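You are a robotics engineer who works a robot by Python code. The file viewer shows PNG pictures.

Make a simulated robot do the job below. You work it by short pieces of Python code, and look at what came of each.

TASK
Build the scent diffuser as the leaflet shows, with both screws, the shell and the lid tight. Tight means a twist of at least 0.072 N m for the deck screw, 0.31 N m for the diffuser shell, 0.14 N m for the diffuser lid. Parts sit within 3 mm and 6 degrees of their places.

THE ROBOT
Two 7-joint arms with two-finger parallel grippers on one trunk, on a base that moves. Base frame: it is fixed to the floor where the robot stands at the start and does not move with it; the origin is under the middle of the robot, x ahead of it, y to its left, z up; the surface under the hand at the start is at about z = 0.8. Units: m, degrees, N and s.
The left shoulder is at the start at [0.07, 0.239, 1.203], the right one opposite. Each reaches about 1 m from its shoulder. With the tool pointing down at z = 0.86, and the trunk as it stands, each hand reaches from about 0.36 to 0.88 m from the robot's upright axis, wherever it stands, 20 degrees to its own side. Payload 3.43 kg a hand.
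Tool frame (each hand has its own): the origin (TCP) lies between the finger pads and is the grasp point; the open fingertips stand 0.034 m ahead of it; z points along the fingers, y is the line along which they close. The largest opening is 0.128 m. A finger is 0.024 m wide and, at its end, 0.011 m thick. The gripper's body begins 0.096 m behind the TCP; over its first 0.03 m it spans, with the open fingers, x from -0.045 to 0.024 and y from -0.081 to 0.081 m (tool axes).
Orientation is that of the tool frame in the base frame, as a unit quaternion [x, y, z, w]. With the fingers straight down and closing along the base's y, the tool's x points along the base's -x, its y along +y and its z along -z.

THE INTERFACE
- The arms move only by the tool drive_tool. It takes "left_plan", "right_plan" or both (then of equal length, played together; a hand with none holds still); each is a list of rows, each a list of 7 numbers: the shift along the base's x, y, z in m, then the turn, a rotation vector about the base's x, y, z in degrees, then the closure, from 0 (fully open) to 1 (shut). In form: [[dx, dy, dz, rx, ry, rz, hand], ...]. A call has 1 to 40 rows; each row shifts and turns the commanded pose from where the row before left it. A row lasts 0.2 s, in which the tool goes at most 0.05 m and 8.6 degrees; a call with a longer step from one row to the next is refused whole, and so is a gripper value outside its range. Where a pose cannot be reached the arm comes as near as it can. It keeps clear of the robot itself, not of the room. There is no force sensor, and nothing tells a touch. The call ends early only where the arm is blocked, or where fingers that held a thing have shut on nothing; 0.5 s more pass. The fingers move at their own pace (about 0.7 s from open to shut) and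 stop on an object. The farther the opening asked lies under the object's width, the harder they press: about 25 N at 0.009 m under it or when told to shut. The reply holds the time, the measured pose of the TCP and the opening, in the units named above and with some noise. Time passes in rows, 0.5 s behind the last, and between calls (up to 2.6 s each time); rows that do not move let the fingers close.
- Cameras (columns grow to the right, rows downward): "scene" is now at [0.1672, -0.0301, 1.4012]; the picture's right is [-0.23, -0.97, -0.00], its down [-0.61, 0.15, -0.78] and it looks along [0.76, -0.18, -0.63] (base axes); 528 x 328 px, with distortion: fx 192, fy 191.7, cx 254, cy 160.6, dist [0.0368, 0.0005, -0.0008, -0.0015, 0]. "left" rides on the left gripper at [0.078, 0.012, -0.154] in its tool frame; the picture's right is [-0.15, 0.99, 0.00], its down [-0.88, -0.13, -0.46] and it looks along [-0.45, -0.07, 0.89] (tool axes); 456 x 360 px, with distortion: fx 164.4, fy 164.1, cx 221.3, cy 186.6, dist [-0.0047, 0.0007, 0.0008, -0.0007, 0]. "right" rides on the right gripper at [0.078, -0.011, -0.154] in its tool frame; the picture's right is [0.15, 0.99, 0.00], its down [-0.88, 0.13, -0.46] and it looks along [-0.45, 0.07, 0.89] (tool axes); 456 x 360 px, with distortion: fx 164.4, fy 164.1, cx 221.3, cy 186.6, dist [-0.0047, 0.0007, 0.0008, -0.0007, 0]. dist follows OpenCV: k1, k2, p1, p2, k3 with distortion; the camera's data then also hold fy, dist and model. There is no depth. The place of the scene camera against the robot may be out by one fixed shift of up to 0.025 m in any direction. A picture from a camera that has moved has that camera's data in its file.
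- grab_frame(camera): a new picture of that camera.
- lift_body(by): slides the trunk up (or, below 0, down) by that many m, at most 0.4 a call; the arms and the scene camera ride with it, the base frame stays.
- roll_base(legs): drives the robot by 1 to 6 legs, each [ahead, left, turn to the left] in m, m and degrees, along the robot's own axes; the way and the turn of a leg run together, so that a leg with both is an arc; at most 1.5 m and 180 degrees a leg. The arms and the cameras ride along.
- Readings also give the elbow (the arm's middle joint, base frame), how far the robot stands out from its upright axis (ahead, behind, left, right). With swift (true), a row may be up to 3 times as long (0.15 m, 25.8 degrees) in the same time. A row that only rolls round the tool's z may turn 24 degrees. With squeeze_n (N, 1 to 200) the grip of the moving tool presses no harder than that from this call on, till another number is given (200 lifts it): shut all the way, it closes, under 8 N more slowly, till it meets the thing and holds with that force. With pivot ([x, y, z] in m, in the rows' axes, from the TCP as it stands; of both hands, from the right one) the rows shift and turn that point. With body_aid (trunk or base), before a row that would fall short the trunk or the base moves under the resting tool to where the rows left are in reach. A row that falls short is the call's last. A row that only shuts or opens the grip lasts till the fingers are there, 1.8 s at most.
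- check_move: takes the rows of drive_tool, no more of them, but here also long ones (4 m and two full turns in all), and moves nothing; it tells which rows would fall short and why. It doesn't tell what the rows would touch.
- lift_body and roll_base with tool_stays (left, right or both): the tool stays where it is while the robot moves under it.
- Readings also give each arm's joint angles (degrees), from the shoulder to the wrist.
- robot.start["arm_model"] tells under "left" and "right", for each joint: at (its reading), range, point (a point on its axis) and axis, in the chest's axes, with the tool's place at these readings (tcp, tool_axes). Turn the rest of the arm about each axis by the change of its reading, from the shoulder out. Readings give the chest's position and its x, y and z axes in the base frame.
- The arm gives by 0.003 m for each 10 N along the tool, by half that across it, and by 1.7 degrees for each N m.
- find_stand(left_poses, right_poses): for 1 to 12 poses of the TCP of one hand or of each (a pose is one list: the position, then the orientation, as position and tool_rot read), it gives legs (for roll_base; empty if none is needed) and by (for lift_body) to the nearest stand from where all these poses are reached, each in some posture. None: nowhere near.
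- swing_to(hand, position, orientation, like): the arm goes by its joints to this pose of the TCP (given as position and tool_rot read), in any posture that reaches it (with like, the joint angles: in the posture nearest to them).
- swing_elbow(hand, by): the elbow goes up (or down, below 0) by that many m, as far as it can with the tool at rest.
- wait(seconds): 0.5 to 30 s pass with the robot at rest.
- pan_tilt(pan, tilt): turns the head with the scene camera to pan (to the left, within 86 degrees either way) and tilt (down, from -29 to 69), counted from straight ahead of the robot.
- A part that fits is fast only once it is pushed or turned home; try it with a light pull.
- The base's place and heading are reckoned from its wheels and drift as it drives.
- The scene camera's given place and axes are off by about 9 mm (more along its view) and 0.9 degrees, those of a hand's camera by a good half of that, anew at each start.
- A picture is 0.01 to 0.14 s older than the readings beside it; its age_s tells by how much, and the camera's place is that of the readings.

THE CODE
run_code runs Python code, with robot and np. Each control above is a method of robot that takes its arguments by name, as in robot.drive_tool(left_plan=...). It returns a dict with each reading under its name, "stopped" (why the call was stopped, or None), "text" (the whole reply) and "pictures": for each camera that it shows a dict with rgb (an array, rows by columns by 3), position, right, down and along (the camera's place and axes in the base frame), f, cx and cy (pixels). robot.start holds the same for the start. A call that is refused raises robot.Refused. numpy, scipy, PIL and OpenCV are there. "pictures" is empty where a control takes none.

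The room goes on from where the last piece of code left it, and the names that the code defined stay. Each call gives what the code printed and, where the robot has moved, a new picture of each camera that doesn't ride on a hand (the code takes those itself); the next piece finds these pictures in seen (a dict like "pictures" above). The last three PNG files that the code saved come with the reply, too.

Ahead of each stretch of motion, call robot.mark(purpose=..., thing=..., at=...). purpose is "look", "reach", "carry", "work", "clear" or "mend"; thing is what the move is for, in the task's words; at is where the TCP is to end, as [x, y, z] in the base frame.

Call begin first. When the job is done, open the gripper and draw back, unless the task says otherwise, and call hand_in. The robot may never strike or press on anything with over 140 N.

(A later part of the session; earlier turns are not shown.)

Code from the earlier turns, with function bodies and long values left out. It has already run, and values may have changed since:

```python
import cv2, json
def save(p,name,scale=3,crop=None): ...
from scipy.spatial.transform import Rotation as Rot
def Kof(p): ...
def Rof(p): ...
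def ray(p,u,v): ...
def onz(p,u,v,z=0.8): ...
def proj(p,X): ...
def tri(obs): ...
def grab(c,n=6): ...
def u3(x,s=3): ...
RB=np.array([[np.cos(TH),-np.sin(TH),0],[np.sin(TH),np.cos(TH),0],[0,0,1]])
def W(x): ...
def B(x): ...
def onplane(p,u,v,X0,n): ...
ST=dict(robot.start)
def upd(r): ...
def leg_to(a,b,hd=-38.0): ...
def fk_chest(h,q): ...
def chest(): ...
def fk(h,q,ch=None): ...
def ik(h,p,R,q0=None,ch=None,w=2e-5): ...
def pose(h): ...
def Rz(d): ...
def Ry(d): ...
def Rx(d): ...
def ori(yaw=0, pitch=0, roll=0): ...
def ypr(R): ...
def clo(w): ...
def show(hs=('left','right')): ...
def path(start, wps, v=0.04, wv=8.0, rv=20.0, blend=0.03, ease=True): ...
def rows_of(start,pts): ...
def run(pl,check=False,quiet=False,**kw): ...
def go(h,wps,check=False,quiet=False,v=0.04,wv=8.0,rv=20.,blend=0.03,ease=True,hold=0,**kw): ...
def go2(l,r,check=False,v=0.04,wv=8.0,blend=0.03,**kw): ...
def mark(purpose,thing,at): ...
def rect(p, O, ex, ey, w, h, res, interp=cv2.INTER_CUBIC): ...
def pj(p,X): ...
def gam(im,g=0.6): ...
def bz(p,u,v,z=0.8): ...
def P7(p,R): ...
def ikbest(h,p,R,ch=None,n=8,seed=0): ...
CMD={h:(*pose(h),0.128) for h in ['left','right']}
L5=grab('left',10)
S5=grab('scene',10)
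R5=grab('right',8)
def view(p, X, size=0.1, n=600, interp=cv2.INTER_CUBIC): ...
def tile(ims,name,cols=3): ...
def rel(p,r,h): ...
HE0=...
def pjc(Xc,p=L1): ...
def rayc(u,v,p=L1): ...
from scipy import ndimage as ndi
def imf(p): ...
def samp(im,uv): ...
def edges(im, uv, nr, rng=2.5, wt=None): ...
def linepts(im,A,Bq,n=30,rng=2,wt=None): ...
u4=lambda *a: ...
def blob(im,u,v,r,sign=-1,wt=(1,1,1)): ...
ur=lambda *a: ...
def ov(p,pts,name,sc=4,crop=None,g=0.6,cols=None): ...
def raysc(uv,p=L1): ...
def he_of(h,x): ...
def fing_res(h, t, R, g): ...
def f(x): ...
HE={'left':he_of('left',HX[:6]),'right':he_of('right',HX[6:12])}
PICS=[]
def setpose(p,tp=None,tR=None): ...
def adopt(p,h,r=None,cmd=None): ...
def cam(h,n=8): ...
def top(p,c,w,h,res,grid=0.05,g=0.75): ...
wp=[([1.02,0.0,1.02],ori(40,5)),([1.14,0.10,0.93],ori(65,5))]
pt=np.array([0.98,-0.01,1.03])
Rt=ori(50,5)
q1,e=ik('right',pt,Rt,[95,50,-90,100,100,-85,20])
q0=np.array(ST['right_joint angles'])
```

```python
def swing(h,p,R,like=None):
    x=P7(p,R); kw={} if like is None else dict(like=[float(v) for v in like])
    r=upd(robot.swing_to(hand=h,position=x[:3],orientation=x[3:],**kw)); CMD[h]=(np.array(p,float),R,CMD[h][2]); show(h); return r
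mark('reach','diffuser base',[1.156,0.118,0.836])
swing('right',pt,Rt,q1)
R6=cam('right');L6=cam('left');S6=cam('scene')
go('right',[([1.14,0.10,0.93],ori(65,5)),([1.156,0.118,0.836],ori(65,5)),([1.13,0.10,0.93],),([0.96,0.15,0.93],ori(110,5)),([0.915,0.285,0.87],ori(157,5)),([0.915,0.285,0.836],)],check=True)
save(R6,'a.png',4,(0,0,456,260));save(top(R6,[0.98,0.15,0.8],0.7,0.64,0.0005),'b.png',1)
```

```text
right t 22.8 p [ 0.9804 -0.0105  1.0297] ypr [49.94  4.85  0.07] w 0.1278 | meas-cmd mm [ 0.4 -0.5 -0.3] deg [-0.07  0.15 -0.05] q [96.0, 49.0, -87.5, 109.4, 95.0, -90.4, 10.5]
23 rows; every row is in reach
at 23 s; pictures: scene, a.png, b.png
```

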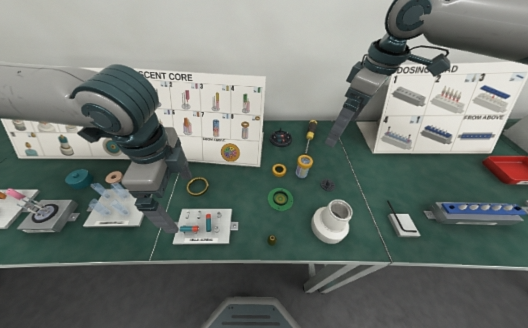

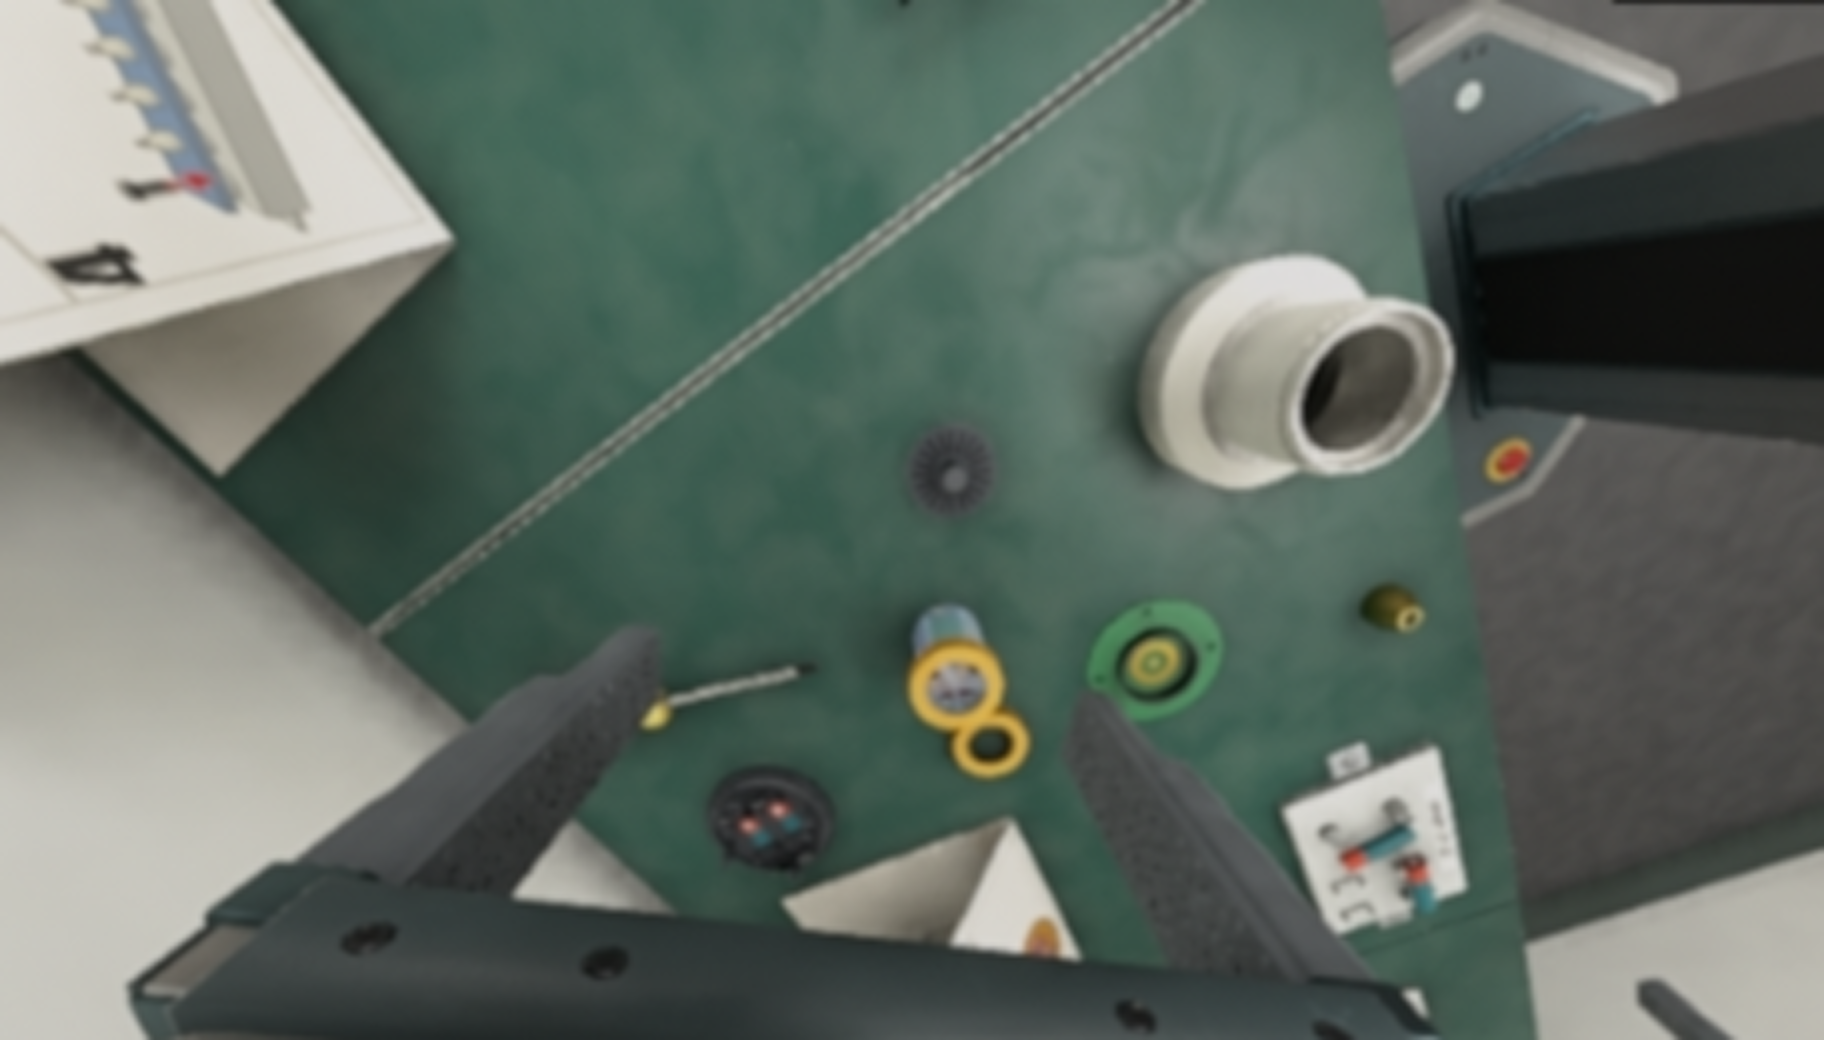

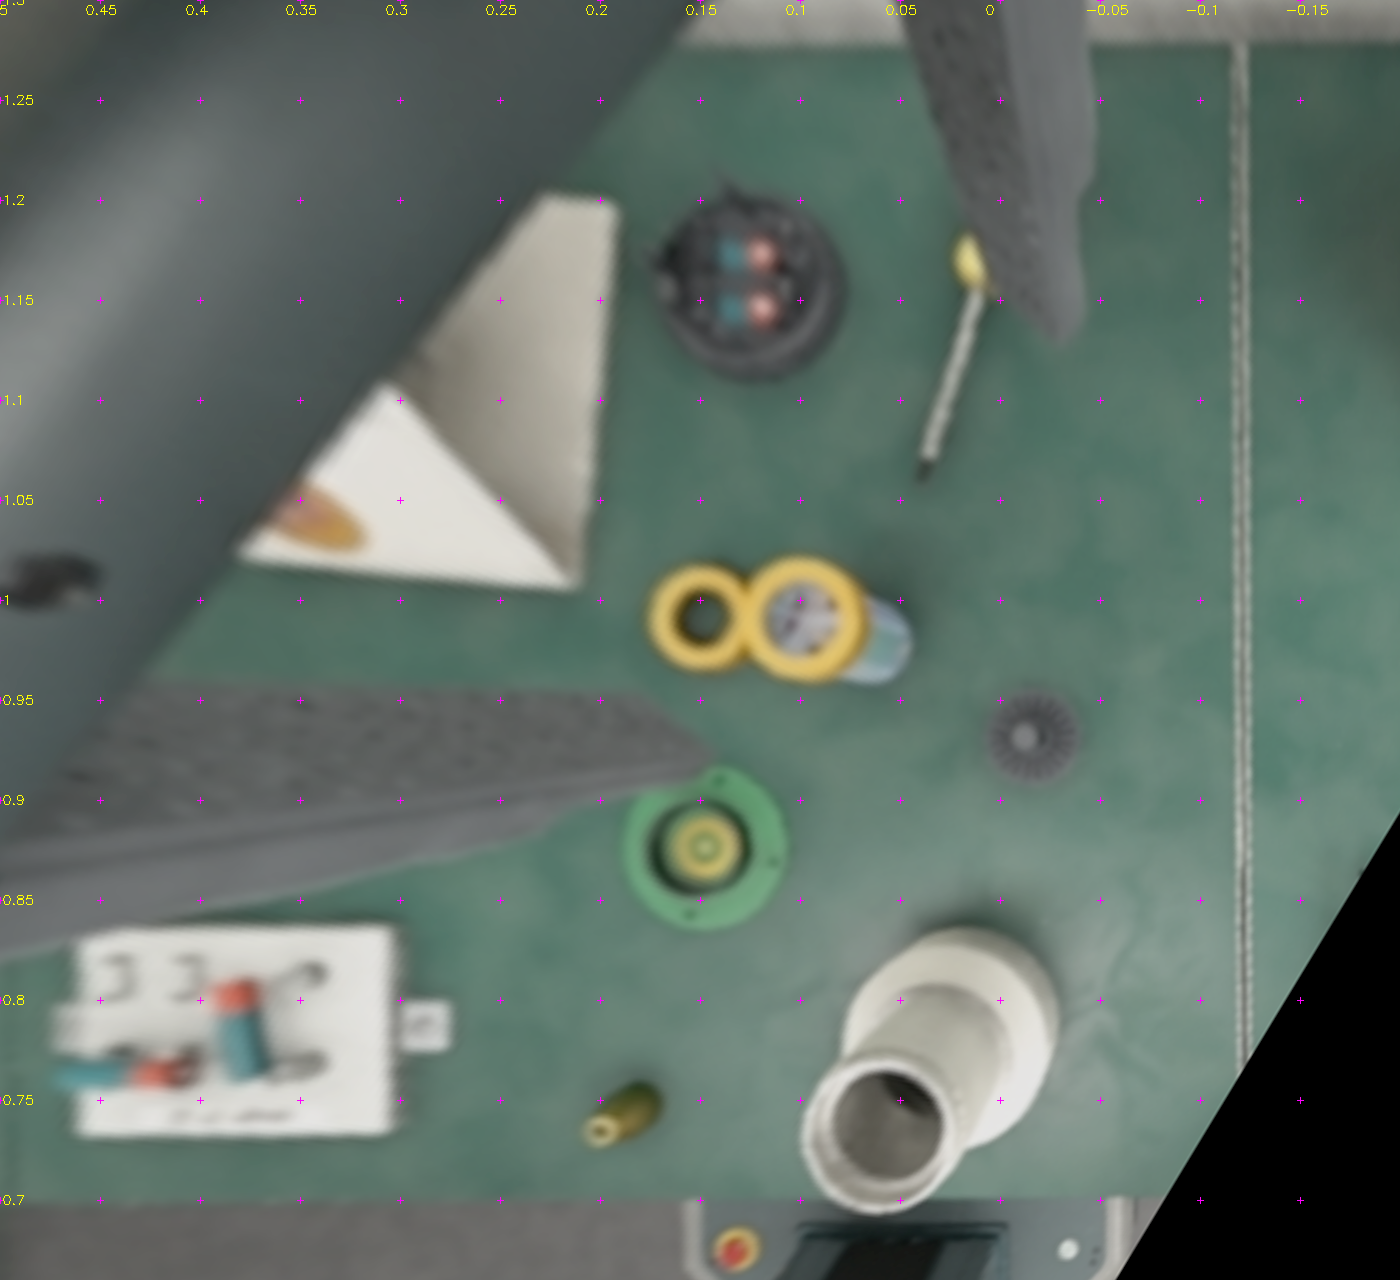

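```python
go('right',[([1.10,0.06,0.99],ori(80,6)),([1.155,0.112,0.90],ori(85,6))])
R7=cam('right')
save(gam(R7['rgb']),'a.png',4,(0,0,456,260));save(top(R7,[1.156,0.123,0.805],0.14,0.14,0.00012,0.01,0.5),'b.png',1)
tile([gam(view(R7,[1.065,0.035,0.805],0.06)),gam(view(R7,[1.21,-0.02,0.81],0.16))],'c.png',2)
```

```text
right t 24.9 p [1.1559 0.1102 0.902 ] ypr [85.07  6.05  0.12] w 0.1278 | meas-cmd mm [ 0.9 -1.8  2. ] deg [0.06 0.11 0.08] q [84.7, 20.0, -89.7, 61.9, 90.6, -81.7, -43.7]
at 25 s; pictures: scene, a.png, b.png, c.png
```

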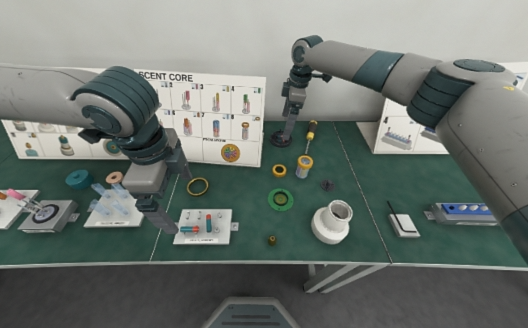

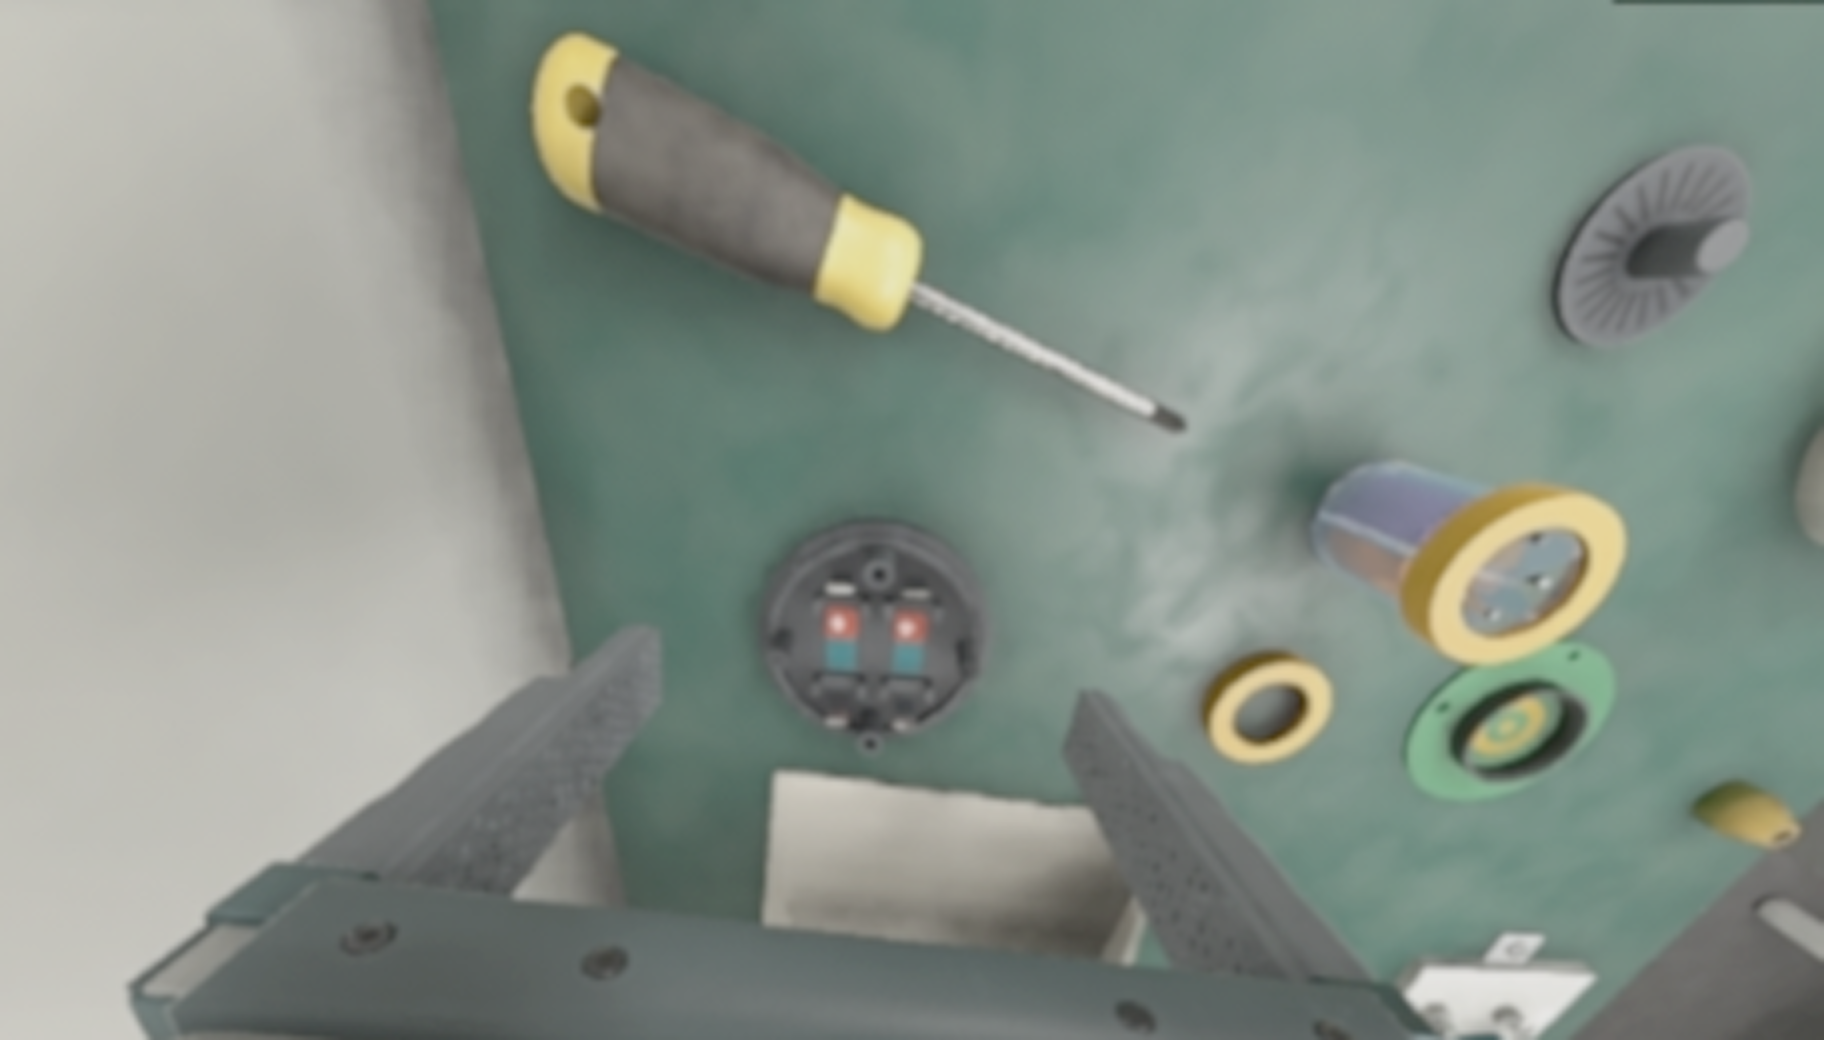

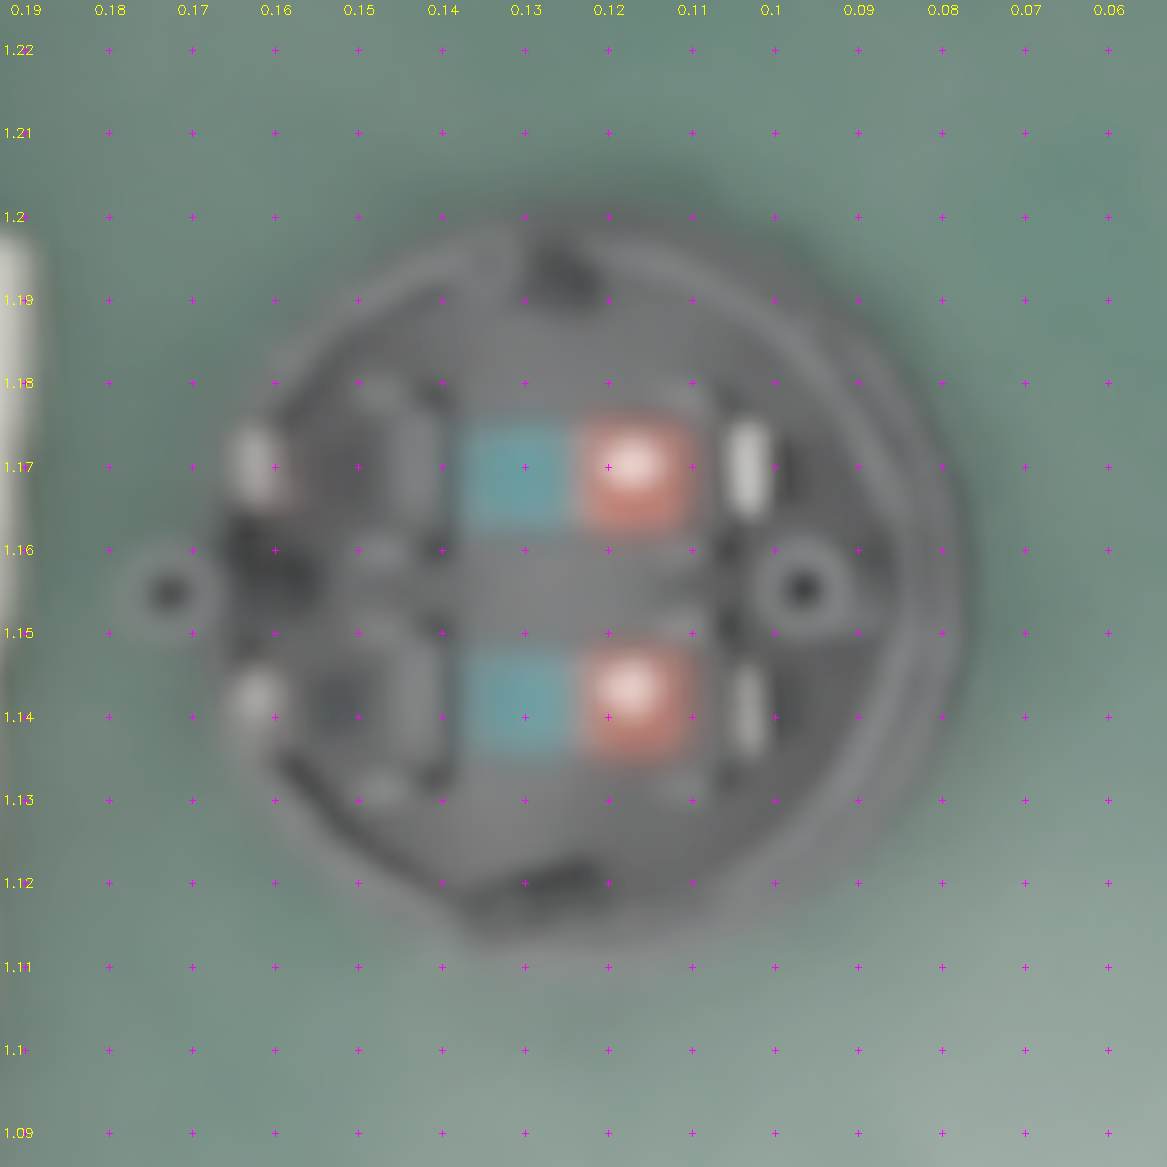

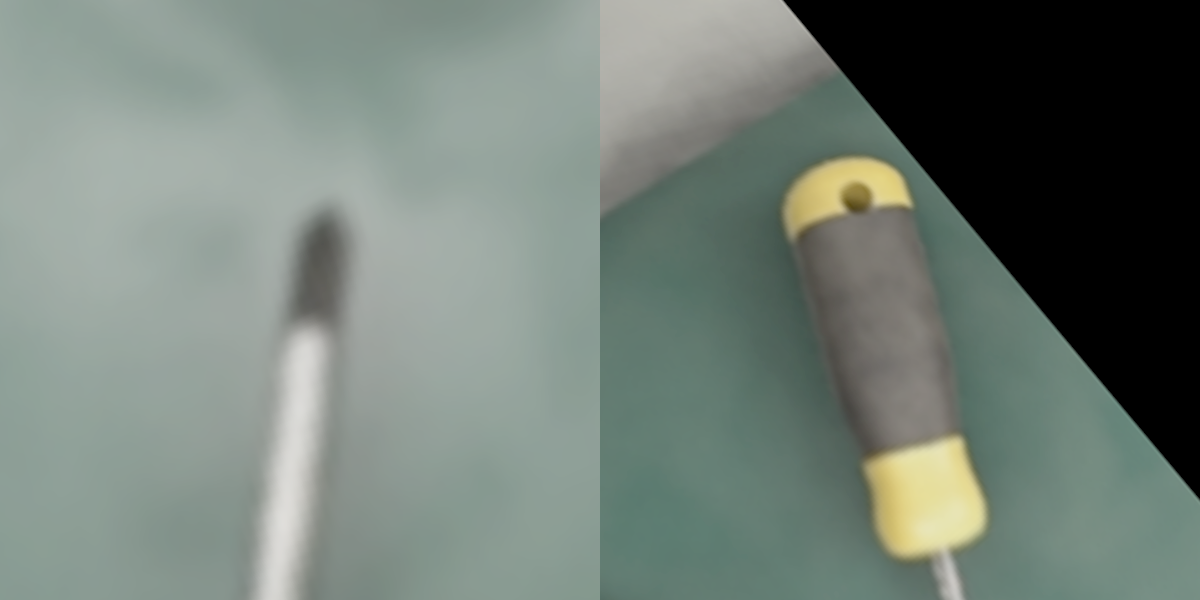

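```python
def settle(): upd(robot.wait(seconds=0.5))
print('given',R7['gp'],'read',R7['tp'],'cmd',CMD['right'][0])
settle();show()
R7=cam('right',16);L7=cam('left',16);S7=cam('scene')
for p in [R6,R7,L5,L6,L7]: print('given',p['gp'],ypr(p['gR']),'read',p['tp'],ypr(p['tR']),'cmd',p['cmd'][0])
def rectf(p,O,ex,ey,w,h,res):
    q=dict(p);q['rgb']=imf(p);return rect(q,O,ex,ey,w,h,res)
def hp(im,s1=2,s2=14):
    g=im.mean(2);return ndi.gaussian_filter(g,s1)-ndi.gaussian_filter(g,s2)
def match(pa,pb,X,size=0.05,res=0.0005,sr=12,s1=3,s2=14):
    m=30
    A=hp(rectf(pa,X,[1,0,0],[0,1,0],size+2*m*res,size+2*m*res,res),s1,s2)[m:-m,m:-m]
    Bq=hp(rectf(pb,X,[1,0,0],[0,1,0],size+2*(m+sr)*res,size+2*(m+sr)*res,res),s1,s2)[m:-m,m:-m]
    c=cv2.matchTemplate(Bq,A,cv2.TM_CCOEFF_NORMED);j,i=np.unravel_index(c.argmax(),c.shape)
    if not(0<i<2*sr and 0<j<2*sr): return None,0
    dx=i-sr+.5*(c[j,i-1]-c[j,i+1])/(c[j,i-1]-2*c[j,i]+c[j,i+1]);dy=j-sr+.5*(c[j-1,i]-c[j+1,i])/(c[j-1,i]-2*c[j,i]+c[j+1,i])
    return np.array(X)+[dx*res,dy*res,0],c.max()
def trib(obs):
    X,r=tri([(p,*uv) for p,uv in obs]);return B(X),r
for pa,pb,Xs in [(R7,R6,[(1.04,-0.03),(1.09,-0.03),(1.06,0.1),(1.06,0.15),(1.0,-0.02)]),(L7,R6,[(0.87,0.25),(0.8,0.23),(0.75,0.24),(0.87,0.3),(0.98,0.35)]),(R5,R6,[(0.9,-0.18),(0.95,-0.08),(0.86,-0.07),(0.9,0.05)])]:
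    for X in Xs:
        X=np.array([*X,0.8]);Y,c=match(pa,pb,X,0.04)
        if Y is not None: print(X,round(c,2),(Y-X)*1000,trib([(pa,pj(pa,X)[0]),(pb,pj(pb,Y)[0])]))
```

```text
given [1.1575 0.1109 0.9015] read [1.1559 0.1102 0.902 ] cmd [1.155 0.112 0.9  ]
left t 25.4 p [0.7938 0.4064 0.9701] ypr [-89.43   0.15  -0.2 ] w 0.1279 | meas-cmd mm [-0.2  0.4  0.3] deg [-0.1   0.05  0.  ] q [88.8, 42.2, -87.4, 140.9, 90.7, -91.9, 9.7]
right t 25.4 p [1.156  0.1105 0.9017] ypr [85.07  6.05  0.12] w 0.1278 | meas-cmd mm [ 1.  -1.5  1.7] deg [0.06 0.11 0.08] q [84.6, 20.0, -89.8, 62.0, 90.5, -81.7, -43.6]
given [ 0.9812 -0.0097  1.0295] [49.8385  4.9864  0.046 ] read [ 0.9804 -0.0105  1.0297] [49.9431  4.8462  0.0692] cmd [ 0.98 -0.01  1.03]
given [1.1576 0.1111 0.9013] [84.918   6.0849  0.159 ] read [1.156  0.1105 0.9017] [85.0688  6.0492  0.1151] cmd [1.155 0.112 0.9  ]
given [0.7941 0.4031 0.9708] [-89.3342  -0.0236  -0.0768] read [0.794  0.406  0.9698] [-89.4333   0.052   -0.1534] cmd [0.794  0.406  0.9698]
given [0.7932 0.4062 0.9705] [-89.2623  -0.0063  -0.1424] read [0.7949 0.4069 0.9693] [-89.4331   0.1547  -0.2041] cmd [0.794  0.406  0.9698]
given [0.7942 0.4063 0.9711] [-89.2546   0.1176  -0.086 ] read [0.7938 0.4064 0.9701] [-89.4331   0.1547  -0.2041] cmd [0.794  0.406  0.9698]
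[ 1.04 -0.03  0.8 ] 0.5 [ 3.6087 -2.2394  0.    ] (array([ 1.042 , -0.031 ,  0.8029]), [array([-0. , -1.9]), array([0.7, 0.4])])
[ 1.09 -0.03  0.8 ] 0.54 [0.1575 1.4038 0.    ] (array([ 1.09  , -0.0293,  0.801 ]), [array([0.1, 0.7]), array([-0.2, -0.1])])
[0.87 0.25 0.8 ] 0.58 [-5.2341 -3.8858  0.    ] (array([0.8674, 0.2483, 0.7984]), [array([-1.3,  0.4]), array([-1. ,  0.7])])
[0.8  0.23 0.8 ] 0.95 [ 2.1667 -1.5378  0.    ] (array([0.8009, 0.2294, 0.7988]), [array([ 0.4, -0.1]), array([ 0.4, -0.2])])
[0.75 0.24 0.8 ] 0.53 [-1.4593 -3.8063  0.    ] (array([0.7486, 0.238 , 0.7978]), [array([-0.4,  0.2]), array([-0.5,  0.2])])
[0.98 0.35 0.8 ] 0.41 [-1.2211 -2.4616  0.    ] (array([0.9797, 0.3495, 0.7988]), [array([-0.5,  0.1]), array([-0.2,  0.2])])
[0.9  0.05 0.8 ] 0.4 [4.5125 2.4539 0.    ] (array([0.9033, 0.0557, 0.7931]), [array([-0.4,  0.2]), array([0.4, 0.1])])
at 25 s; pictures: scene
```

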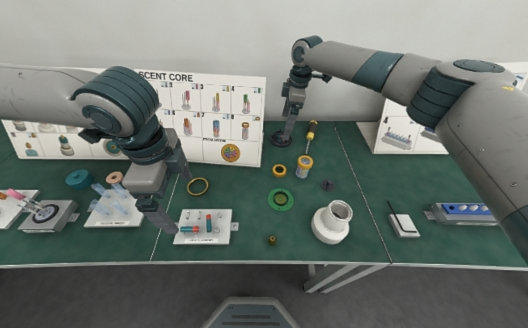

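```python
def withpose(p,k):
    q=dict(p)
    if k=='g': return setpose(q,p['gp'],p['gR'])
    if k=='c': return setpose(q,p['cmd'][0],p['cmd'][1])
    return setpose(q)
for k in 'gtc':
    for pb in (L6,L7):
        print(k,[np.round((match(withpose(L5,k),withpose(pb,k),X,0.07,s1=1)[0]-X)[:2]*1000,2) for X in [(0.785,0.37,0.81),(0.92,0.42,0.81),(0.85,0.55,0.8)]])
for k in 'gt':
  for pa,pb,X,sz in [(R6,R7,(0.876,0.148,0.803),0.024),(R6,R5,(0.876,0.148,0.803),0.02),(R6,R7,(1.155,0.123,0.806),0.04),(R6,L7,(0.787,0.283,0.802),0.026),(R6,R5,(0.787,0.283,0.802),0.026),(R6,R7,(1.197,0.192,0.802),0.026),(R6,R5,(1.006,0.212,0.802),0.016)]:
    pa=withpose(pa,k);pb=withpose(pb,k);X=np.array(X);Y,c=match(pa,pb,X,sz,s1=1)
    if Y is not None: print(k,X,round(c,2),(Y-X)*1000,trib([(pa,pj(pa,X)[0]),(pb,pj(pb,Y)[0])]))
```

```text
g [array([-0.98,  2.21]), array([-1.15,  2.41]), array([-1.23,  2.18])]
g [array([-0.01,  0.95]), array([0.29, 1.39]), array([-0.1 ,  1.41])]
t [array([ 0.96, -0.17]), array([ 0.69, -0.17]), array([ 0.8 , -0.47])]
t [array([-0.4 , -1.73]), array([-0.11, -1.45]), array([-0.3 , -1.33])]
c [array([ 0.06, -0.93]), array([ 0.1 , -0.88]), array([ 0.09, -0.85])]
c [array([-0.06, -1.65]), array([ 0.13, -1.51]), array([ 0.02, -1.4 ])]
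g [0.876 0.148 0.803] 0.7 [-0.5804  1.5144  0.    ] (array([0.8759, 0.1487, 0.803 ]), [array([0.1, 0.2]), array([ 0. , -0.4])])
g [0.876 0.148 0.803] 0.43 [3.0947 2.636  0.    ] (array([0.877 , 0.1442, 0.8087]), [array([-0.1, -0. ]), array([ 0.1, -0. ])])
g [1.155 0.123 0.806] 0.78 [-0.3267  1.4415  0.    ] (array([1.1548, 0.1235, 0.8064]), [array([0.1, 0.2]), array([-0. , -0.4])])
g [0.787 0.283 0.802] 0.86 [-2.2421 -0.9364  0.    ] (array([0.7859, 0.2826, 0.8024]), [array([ 0.5, -0.2]), array([ 0.5, -0.2])])
g [0.787 0.283 0.802] 0.81 [-1.1668 -1.6871  0.    ] (array([0.7861, 0.2855, 0.7993]), [array([-0., -0.]), array([ 0.1, -0. ])])
g [1.197 0.192 0.802] 0.96 [-0.3762  0.8714  0.    ] (array([1.1964, 0.1917, 0.803 ]), [array([0. , 0.1]), array([ 0. , -0.2])])
g [1.006 0.212 0.802] 0.97 [-0.876  -0.8118  0.    ] (array([1.0063, 0.2134, 0.8003]), [array([0., 0.]), array([-0.,  0.])])
t [0.876 0.148 0.803] 0.63 [-0.9546  1.4777  0.    ] (array([0.876 , 0.1485, 0.8034]), [array([0.1, 0.2]), array([ 0. , -0.4])])
t [0.876 0.148 0.803] 0.47 [0.0255 2.8371 0.    ] (array([0.8757, 0.1473, 0.8052]), [array([0.3, 0.1]), array([-0.4,  0.1])])
t [1.155 0.123 0.806] 0.82 [-0.2676  1.6602  0.    ] (array([1.1549, 0.1237, 0.8063]), [array([0.2, 0.2]), array([-0.1, -0.5])])
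t [0.787 0.283 0.802] 0.82 [-1.7181  0.9106  0.    ] (array([0.786 , 0.2837, 0.8013]), [array([ 0.3, -0.1]), array([ 0.3, -0.1])])
t [0.787 0.283 0.802] 0.73 [-3.2394 -2.2942  0.    ] (array([0.7845, 0.2891, 0.7961]), [array([0.1, 0.1]), array([-0.2,  0. ])])
t [1.197 0.192 0.802] 0.96 [-0.0026  1.9428  0.    ] (array([1.1968, 0.1925, 0.8027]), [array([0.1, 0.2]), array([ 0. , -0.4])])
t [1.006 0.212 0.802] 0.97 [-3.1163 -0.5463  0.    ] (array([1.0062, 0.2163, 0.7976]), [array([0.3, 0.1]), array([-0.4,  0.1])])
at 25 s; pictures: none, as the robot has not moved
```

```python
def tipto(X,R,d=0.034): return np.array(X,float)-R[:,2]*d
def grip(h,w,**kw):
    p,R,_=CMD[h]; return run({h:[(p,R,w)]},**kw)
def off(h): return pose(h)[0]-CMD[h][0]
Rg=ori(87,6);t=tipto([1.1555,0.1232,0.8033],Rg)-off('right')
go('right',[(t,Rg,0.112)],v=0.025)
grip('right',0)
R8=cam('right',16)
save(gam(R8['rgb'],.5),'a.png',10,(150,120,290,220))
```

```text
right t 26.9 p [1.1535 0.1218 0.8368] ypr [86.86  6.15  0.23] w 0.1109 | meas-cmd mm [-0.8  0.7  1.4] deg [ 0.16  0.22 -0.12] q [79.5, 17.8, -90.1, 58.9, 87.5, -77.8, -46.4]
right t 28.0 p [1.1538 0.122  0.8369] ypr [86.85  6.04  0.28] w 0.0916 | meas-cmd mm [-0.5  0.9  1.5] deg [ 0.06  0.27 -0.12] q [79.5, 17.8, -90.0, 58.8, 87.5, -77.8, -46.5]
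at 28 s; pictures: scene, a.png
```

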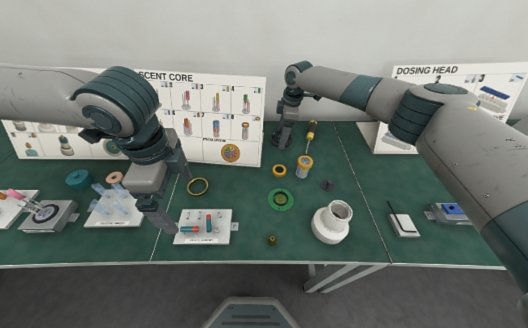

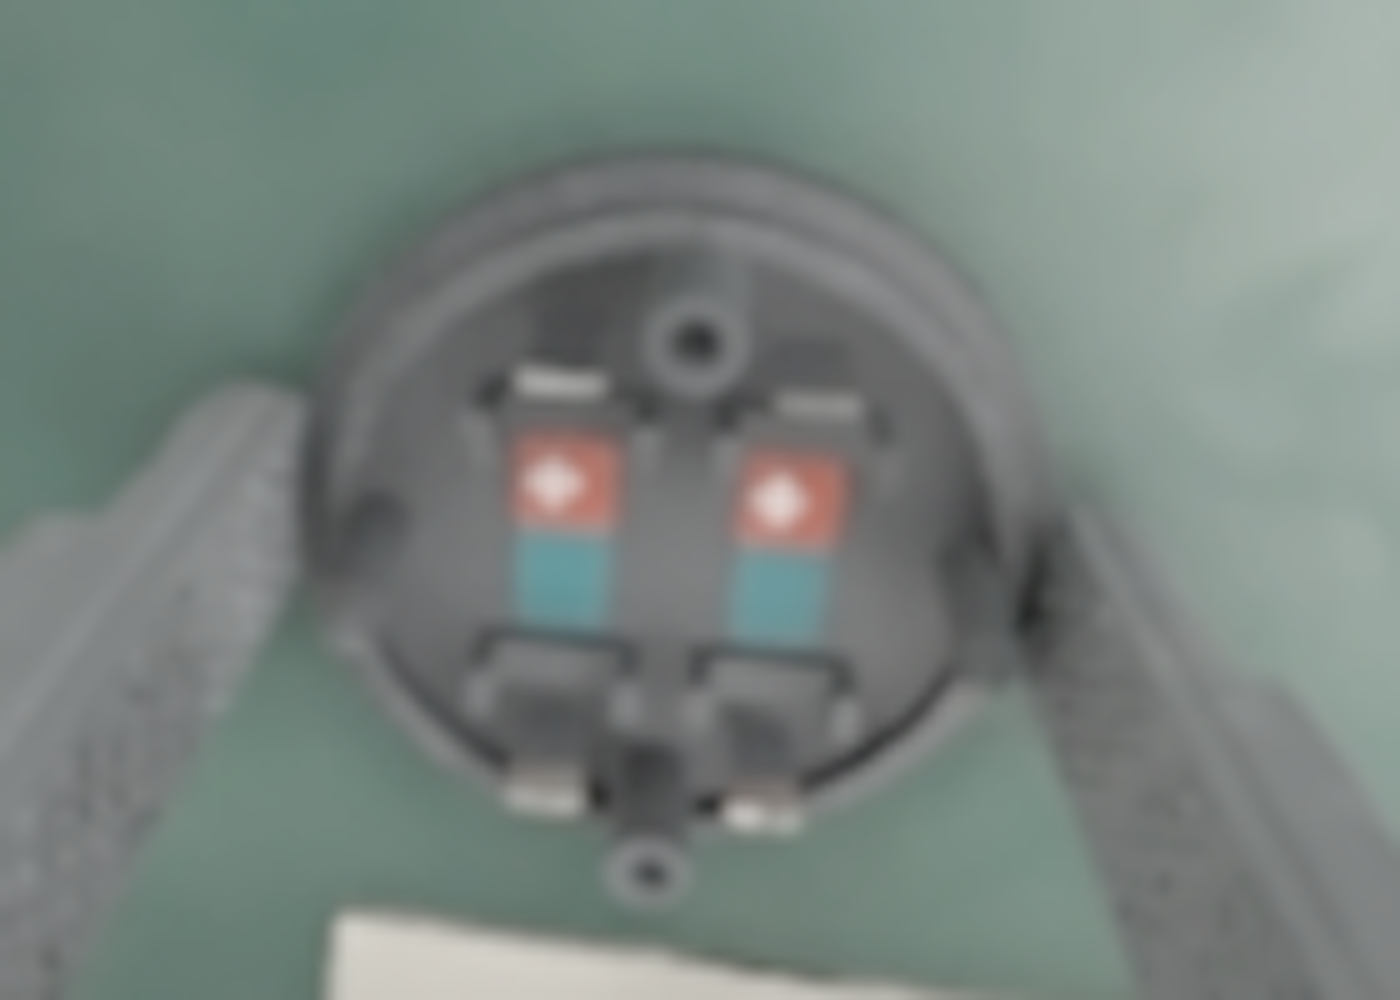

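```python
WP=np.array([0.915,0.272,0.8])
Rp=ori(177,6);tp=tipto(WP+[0,0,0.0033],Rp);p0=CMD['right'][0]
RH=ori(-90,65)
wr=[(p0+[0,-0.005,0.10],Rg),([0.97,0.135,0.94],ori(105,6)),([0.915,0.2,0.92],ori(150,6)),(tp+[0,0,0.05],Rp),(tp+[0,0,0.012],Rp)]
wl=[([0.85,0.43,0.95],ori(-90,35)),(tipto([0.915,0.35,0.865],RH),RH)]
go2(wl,wr,check=True)
mark('carry','diffuser base',tp)
go2(wl,wr);settle();show()
print(B(ST['left_elbow']),B(ST['right_elbow']))
R9=cam('right');L9=cam('left',16);S9=cam('scene')
save(gam(L9['rgb'],.6),'a.png',4,(0,0,456,260));save(gam(view(L9,WP+[0,0,0.025],0.12,1100),.5),'b.png',1);save(S9,'c.png',3)
```

```text
18 rows; every row is in reach
left t 32.9 p [0.915  0.3794 0.8781] ypr [-89.53  64.91  -0.49] w 0.1279 | meas-cmd mm [-0.  -1.4 -1.3] deg [0.09 0.21 0.03] q [49.4, 57.2, -70.8, 108.3, 126.1, -42.0, -73.4]
right t 32.9 p [0.9213 0.2724 0.85  ] ypr [176.84   6.09   0.08] w 0.0916 | meas-cmd mm [2.7 0.6 0.9] deg [-0.08  0.1  -0.15] q [81.0, 12.6, -96.0, 97.8, 86.1, -83.5, -91.6]
left t 33.4 p [0.915  0.3795 0.8782] ypr [-89.66  64.95  -0.29] w 0.1279 | meas-cmd mm [ 0.  -1.3 -1.2] deg [0.05 0.12 0.08] q [49.4, 57.2, -70.8, 108.3, 126.1, -41.9, -73.4]
right t 33.4 p [0.9212 0.2725 0.8495] ypr [176.84   6.09   0.08] w 0.0916 | meas-cmd mm [2.7 0.7 0.4] deg [-0.08  0.1  -0.15] q [81.0, 12.6, -96.0, 97.7, 86.1, -83.5, -91.6]
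[0.6734 0.826  1.0405] [ 0.8893 -0.058   1.1329]
at 33 s; pictures: scene, a.png, b.png, c.png
```

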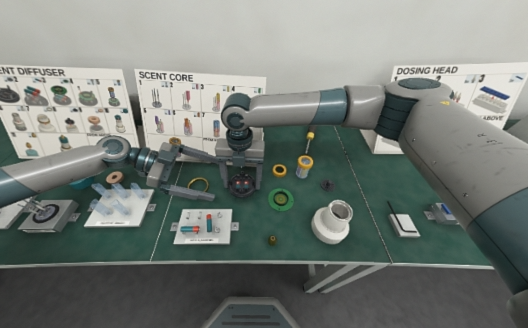

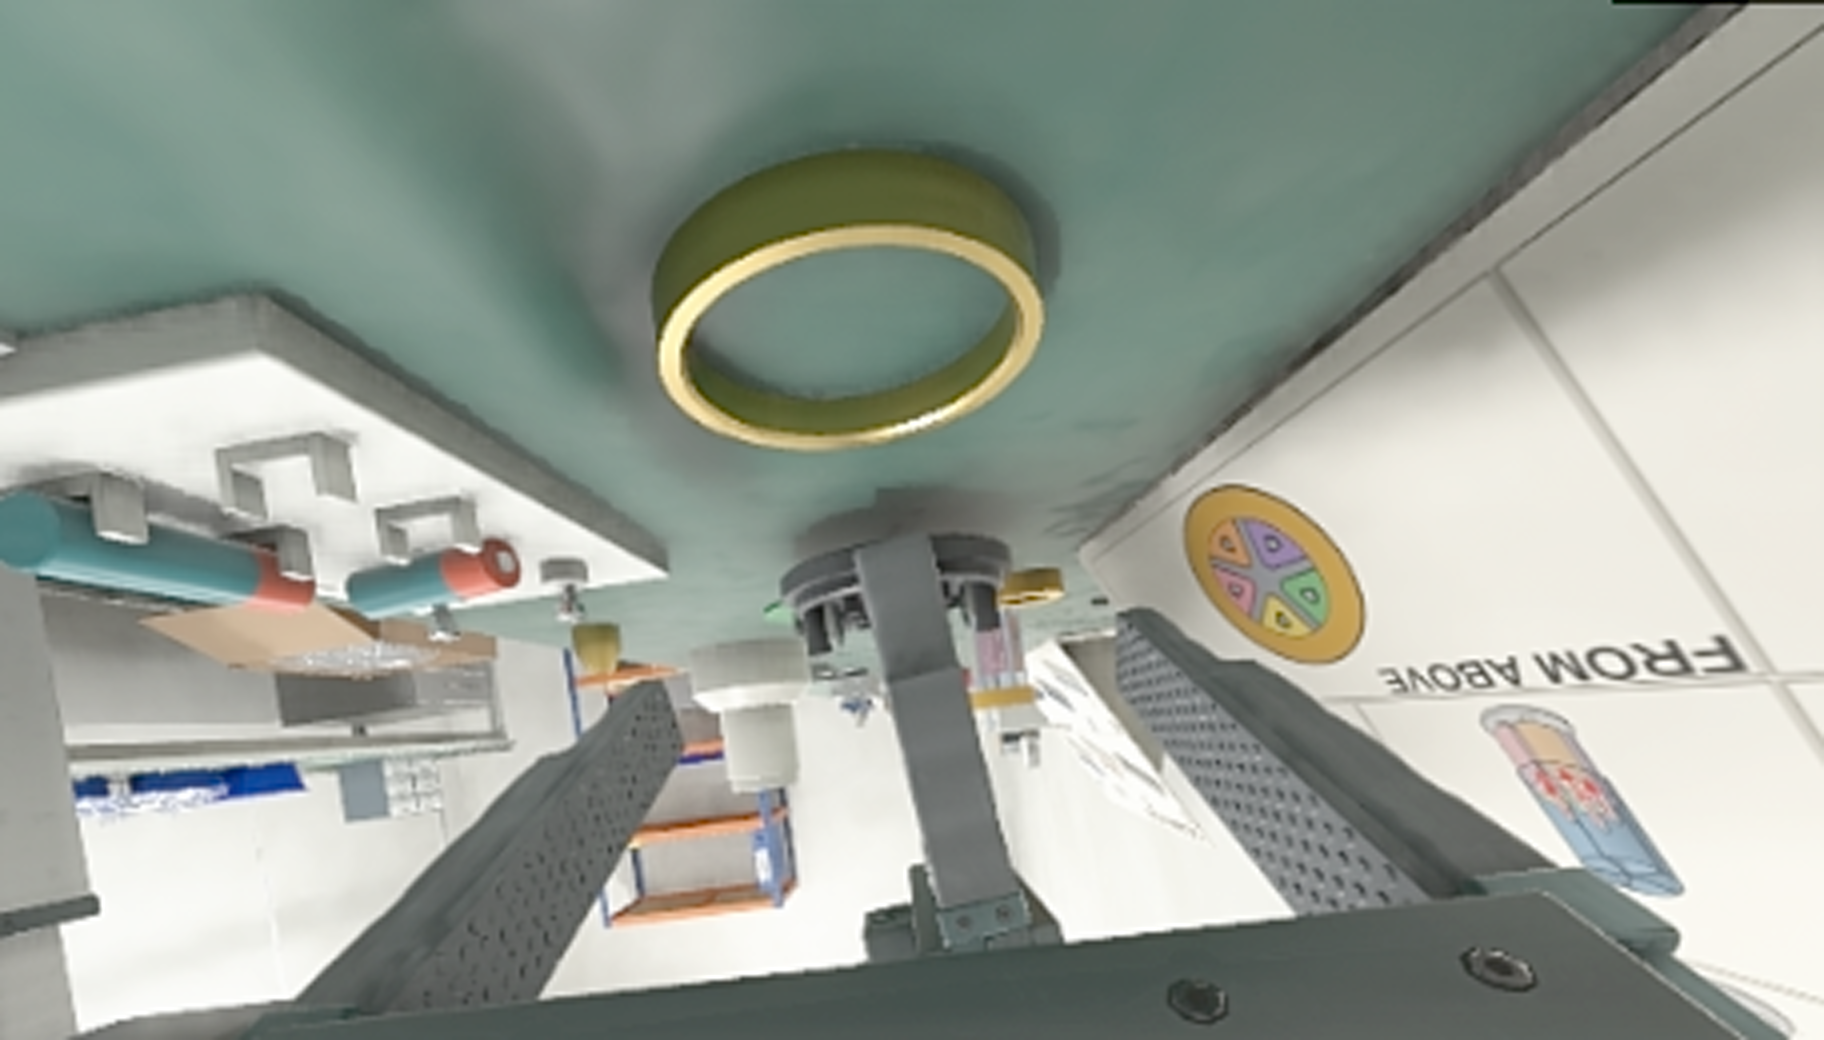

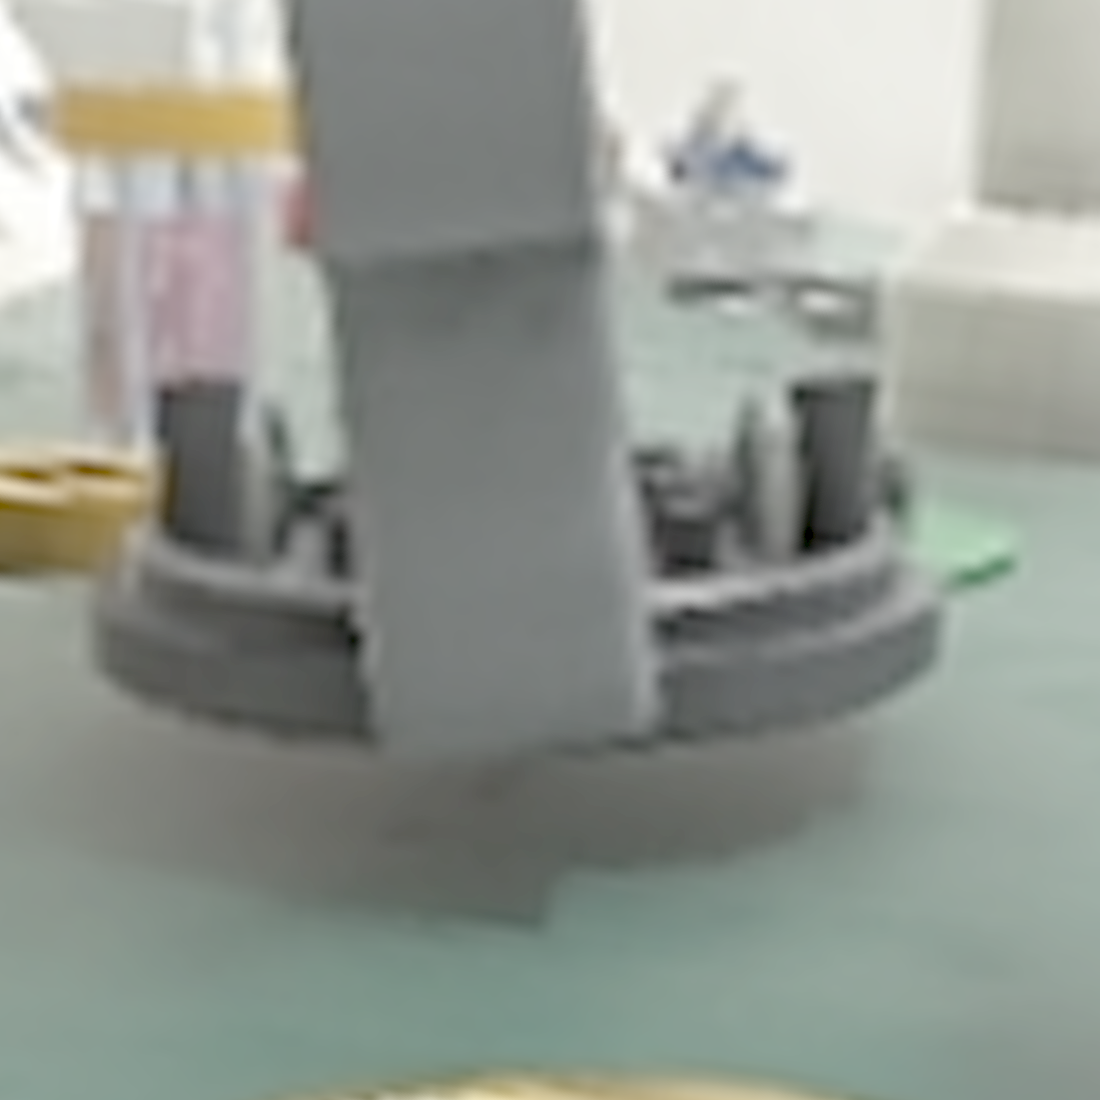

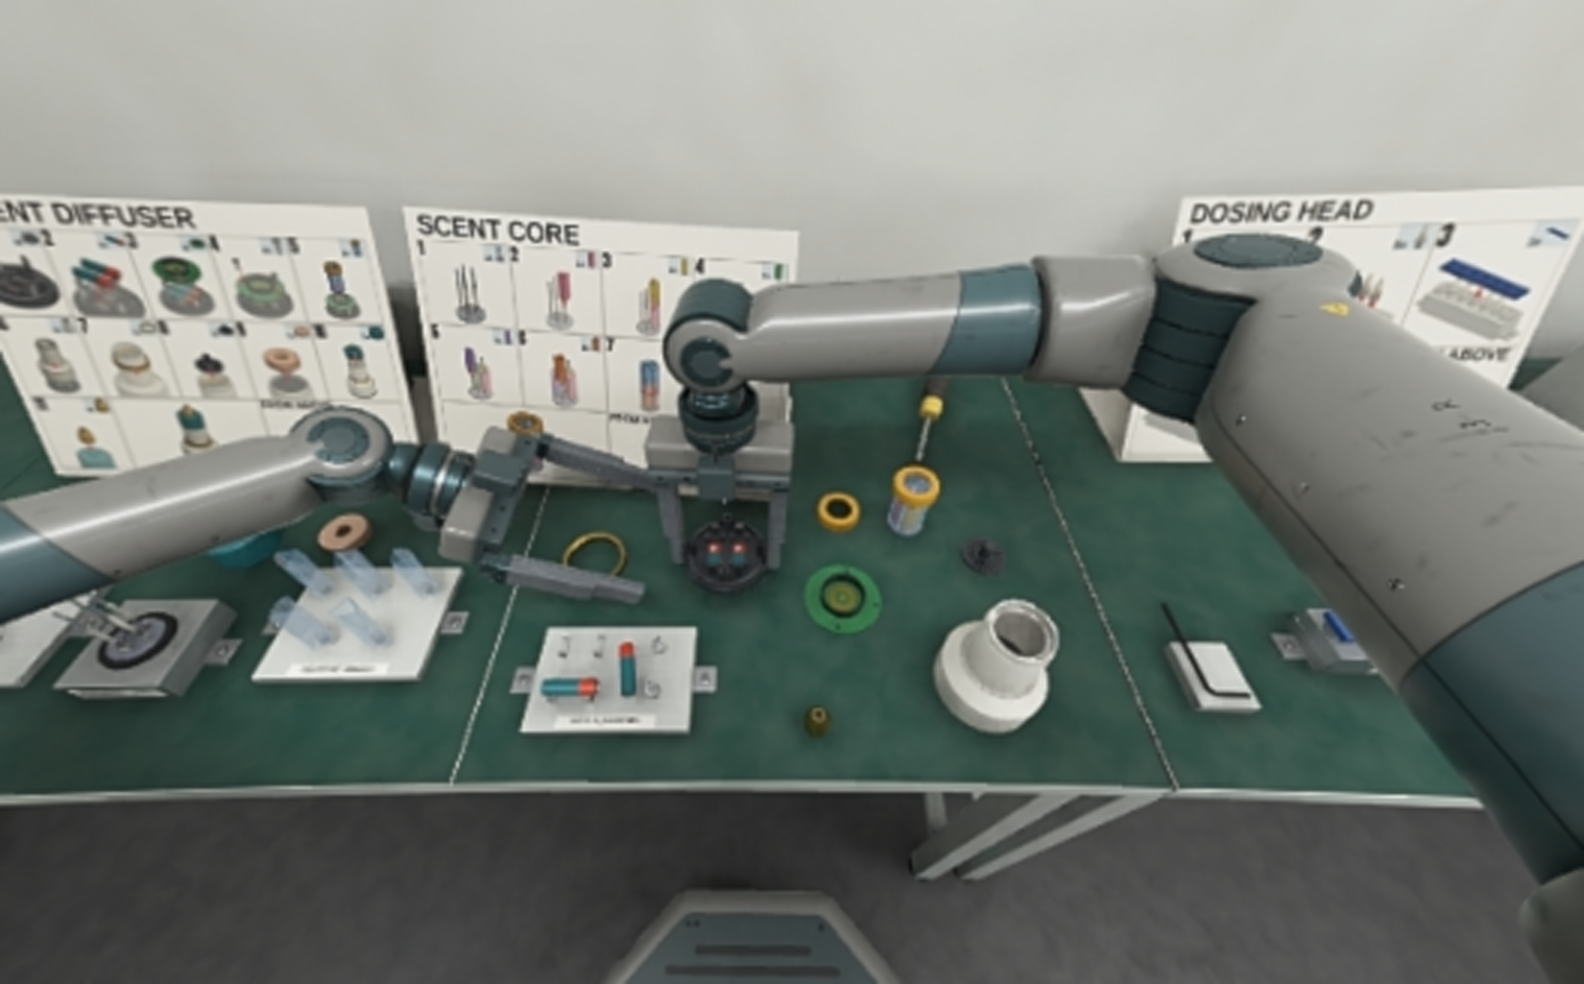

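```python
go('right',[(CMD['right'][0]+[-0.002,0,-0.0133],)],v=0.006,hold=1)
R10=cam('right');L10=cam('left',10)
mark('clear','diffuser base',[0.90,0.27,0.92])
grip('right',0.112)
R11=cam('right');L11=cam('left',10)
go('right',[(CMD['right'][0]+[0,0,0.05],),([0.88,0.272,0.92],ori(135,0),0.08)],hold=1)
R12=cam('right',16);L12=cam('left',24);S12=cam('scene')
tile([gam(view(p,WP+[0,0,0.025],0.12),.5) for p in (L9,L10,L11)],'a.png')
save(gam(view(L12,WP+[0,0,0.02],0.11,1300),.5)[300:1050],'b.png',1);save(gam(R12['rgb']),'c.png',4,(0,0,456,260))
```

```text
right t 34.6 p [0.9162 0.2716 0.8367] ypr [176.72   6.12   0.34] w 0.0916 | meas-cmd mm [-0.4 -0.2  0.9] deg [-0.34  0.13 -0.24] q [79.8, 12.6, -96.7, 97.8, 84.8, -82.8, -91.3]
right t 35.1 p [0.9182 0.273  0.8369] ypr [176.72   6.12   0.34] w 0.1119 | meas-cmd mm [1.6 1.1 1.1] deg [-0.34  0.13 -0.24] q [79.8, 12.4, -96.7, 97.7, 84.9, -82.9, -91.3]
right t 37.6 p [0.8817 0.272  0.9185] ypr [134.97   0.16  -0.01] w 0.0793 | meas-cmd mm [ 1.7  0.  -1.5] deg [ 0.12  0.11 -0.03] q [86.3, 13.6, -92.9, 111.4, 85.1, -87.7, -37.2]
at 38 s; pictures: scene, a.png, b.png, c.png
```

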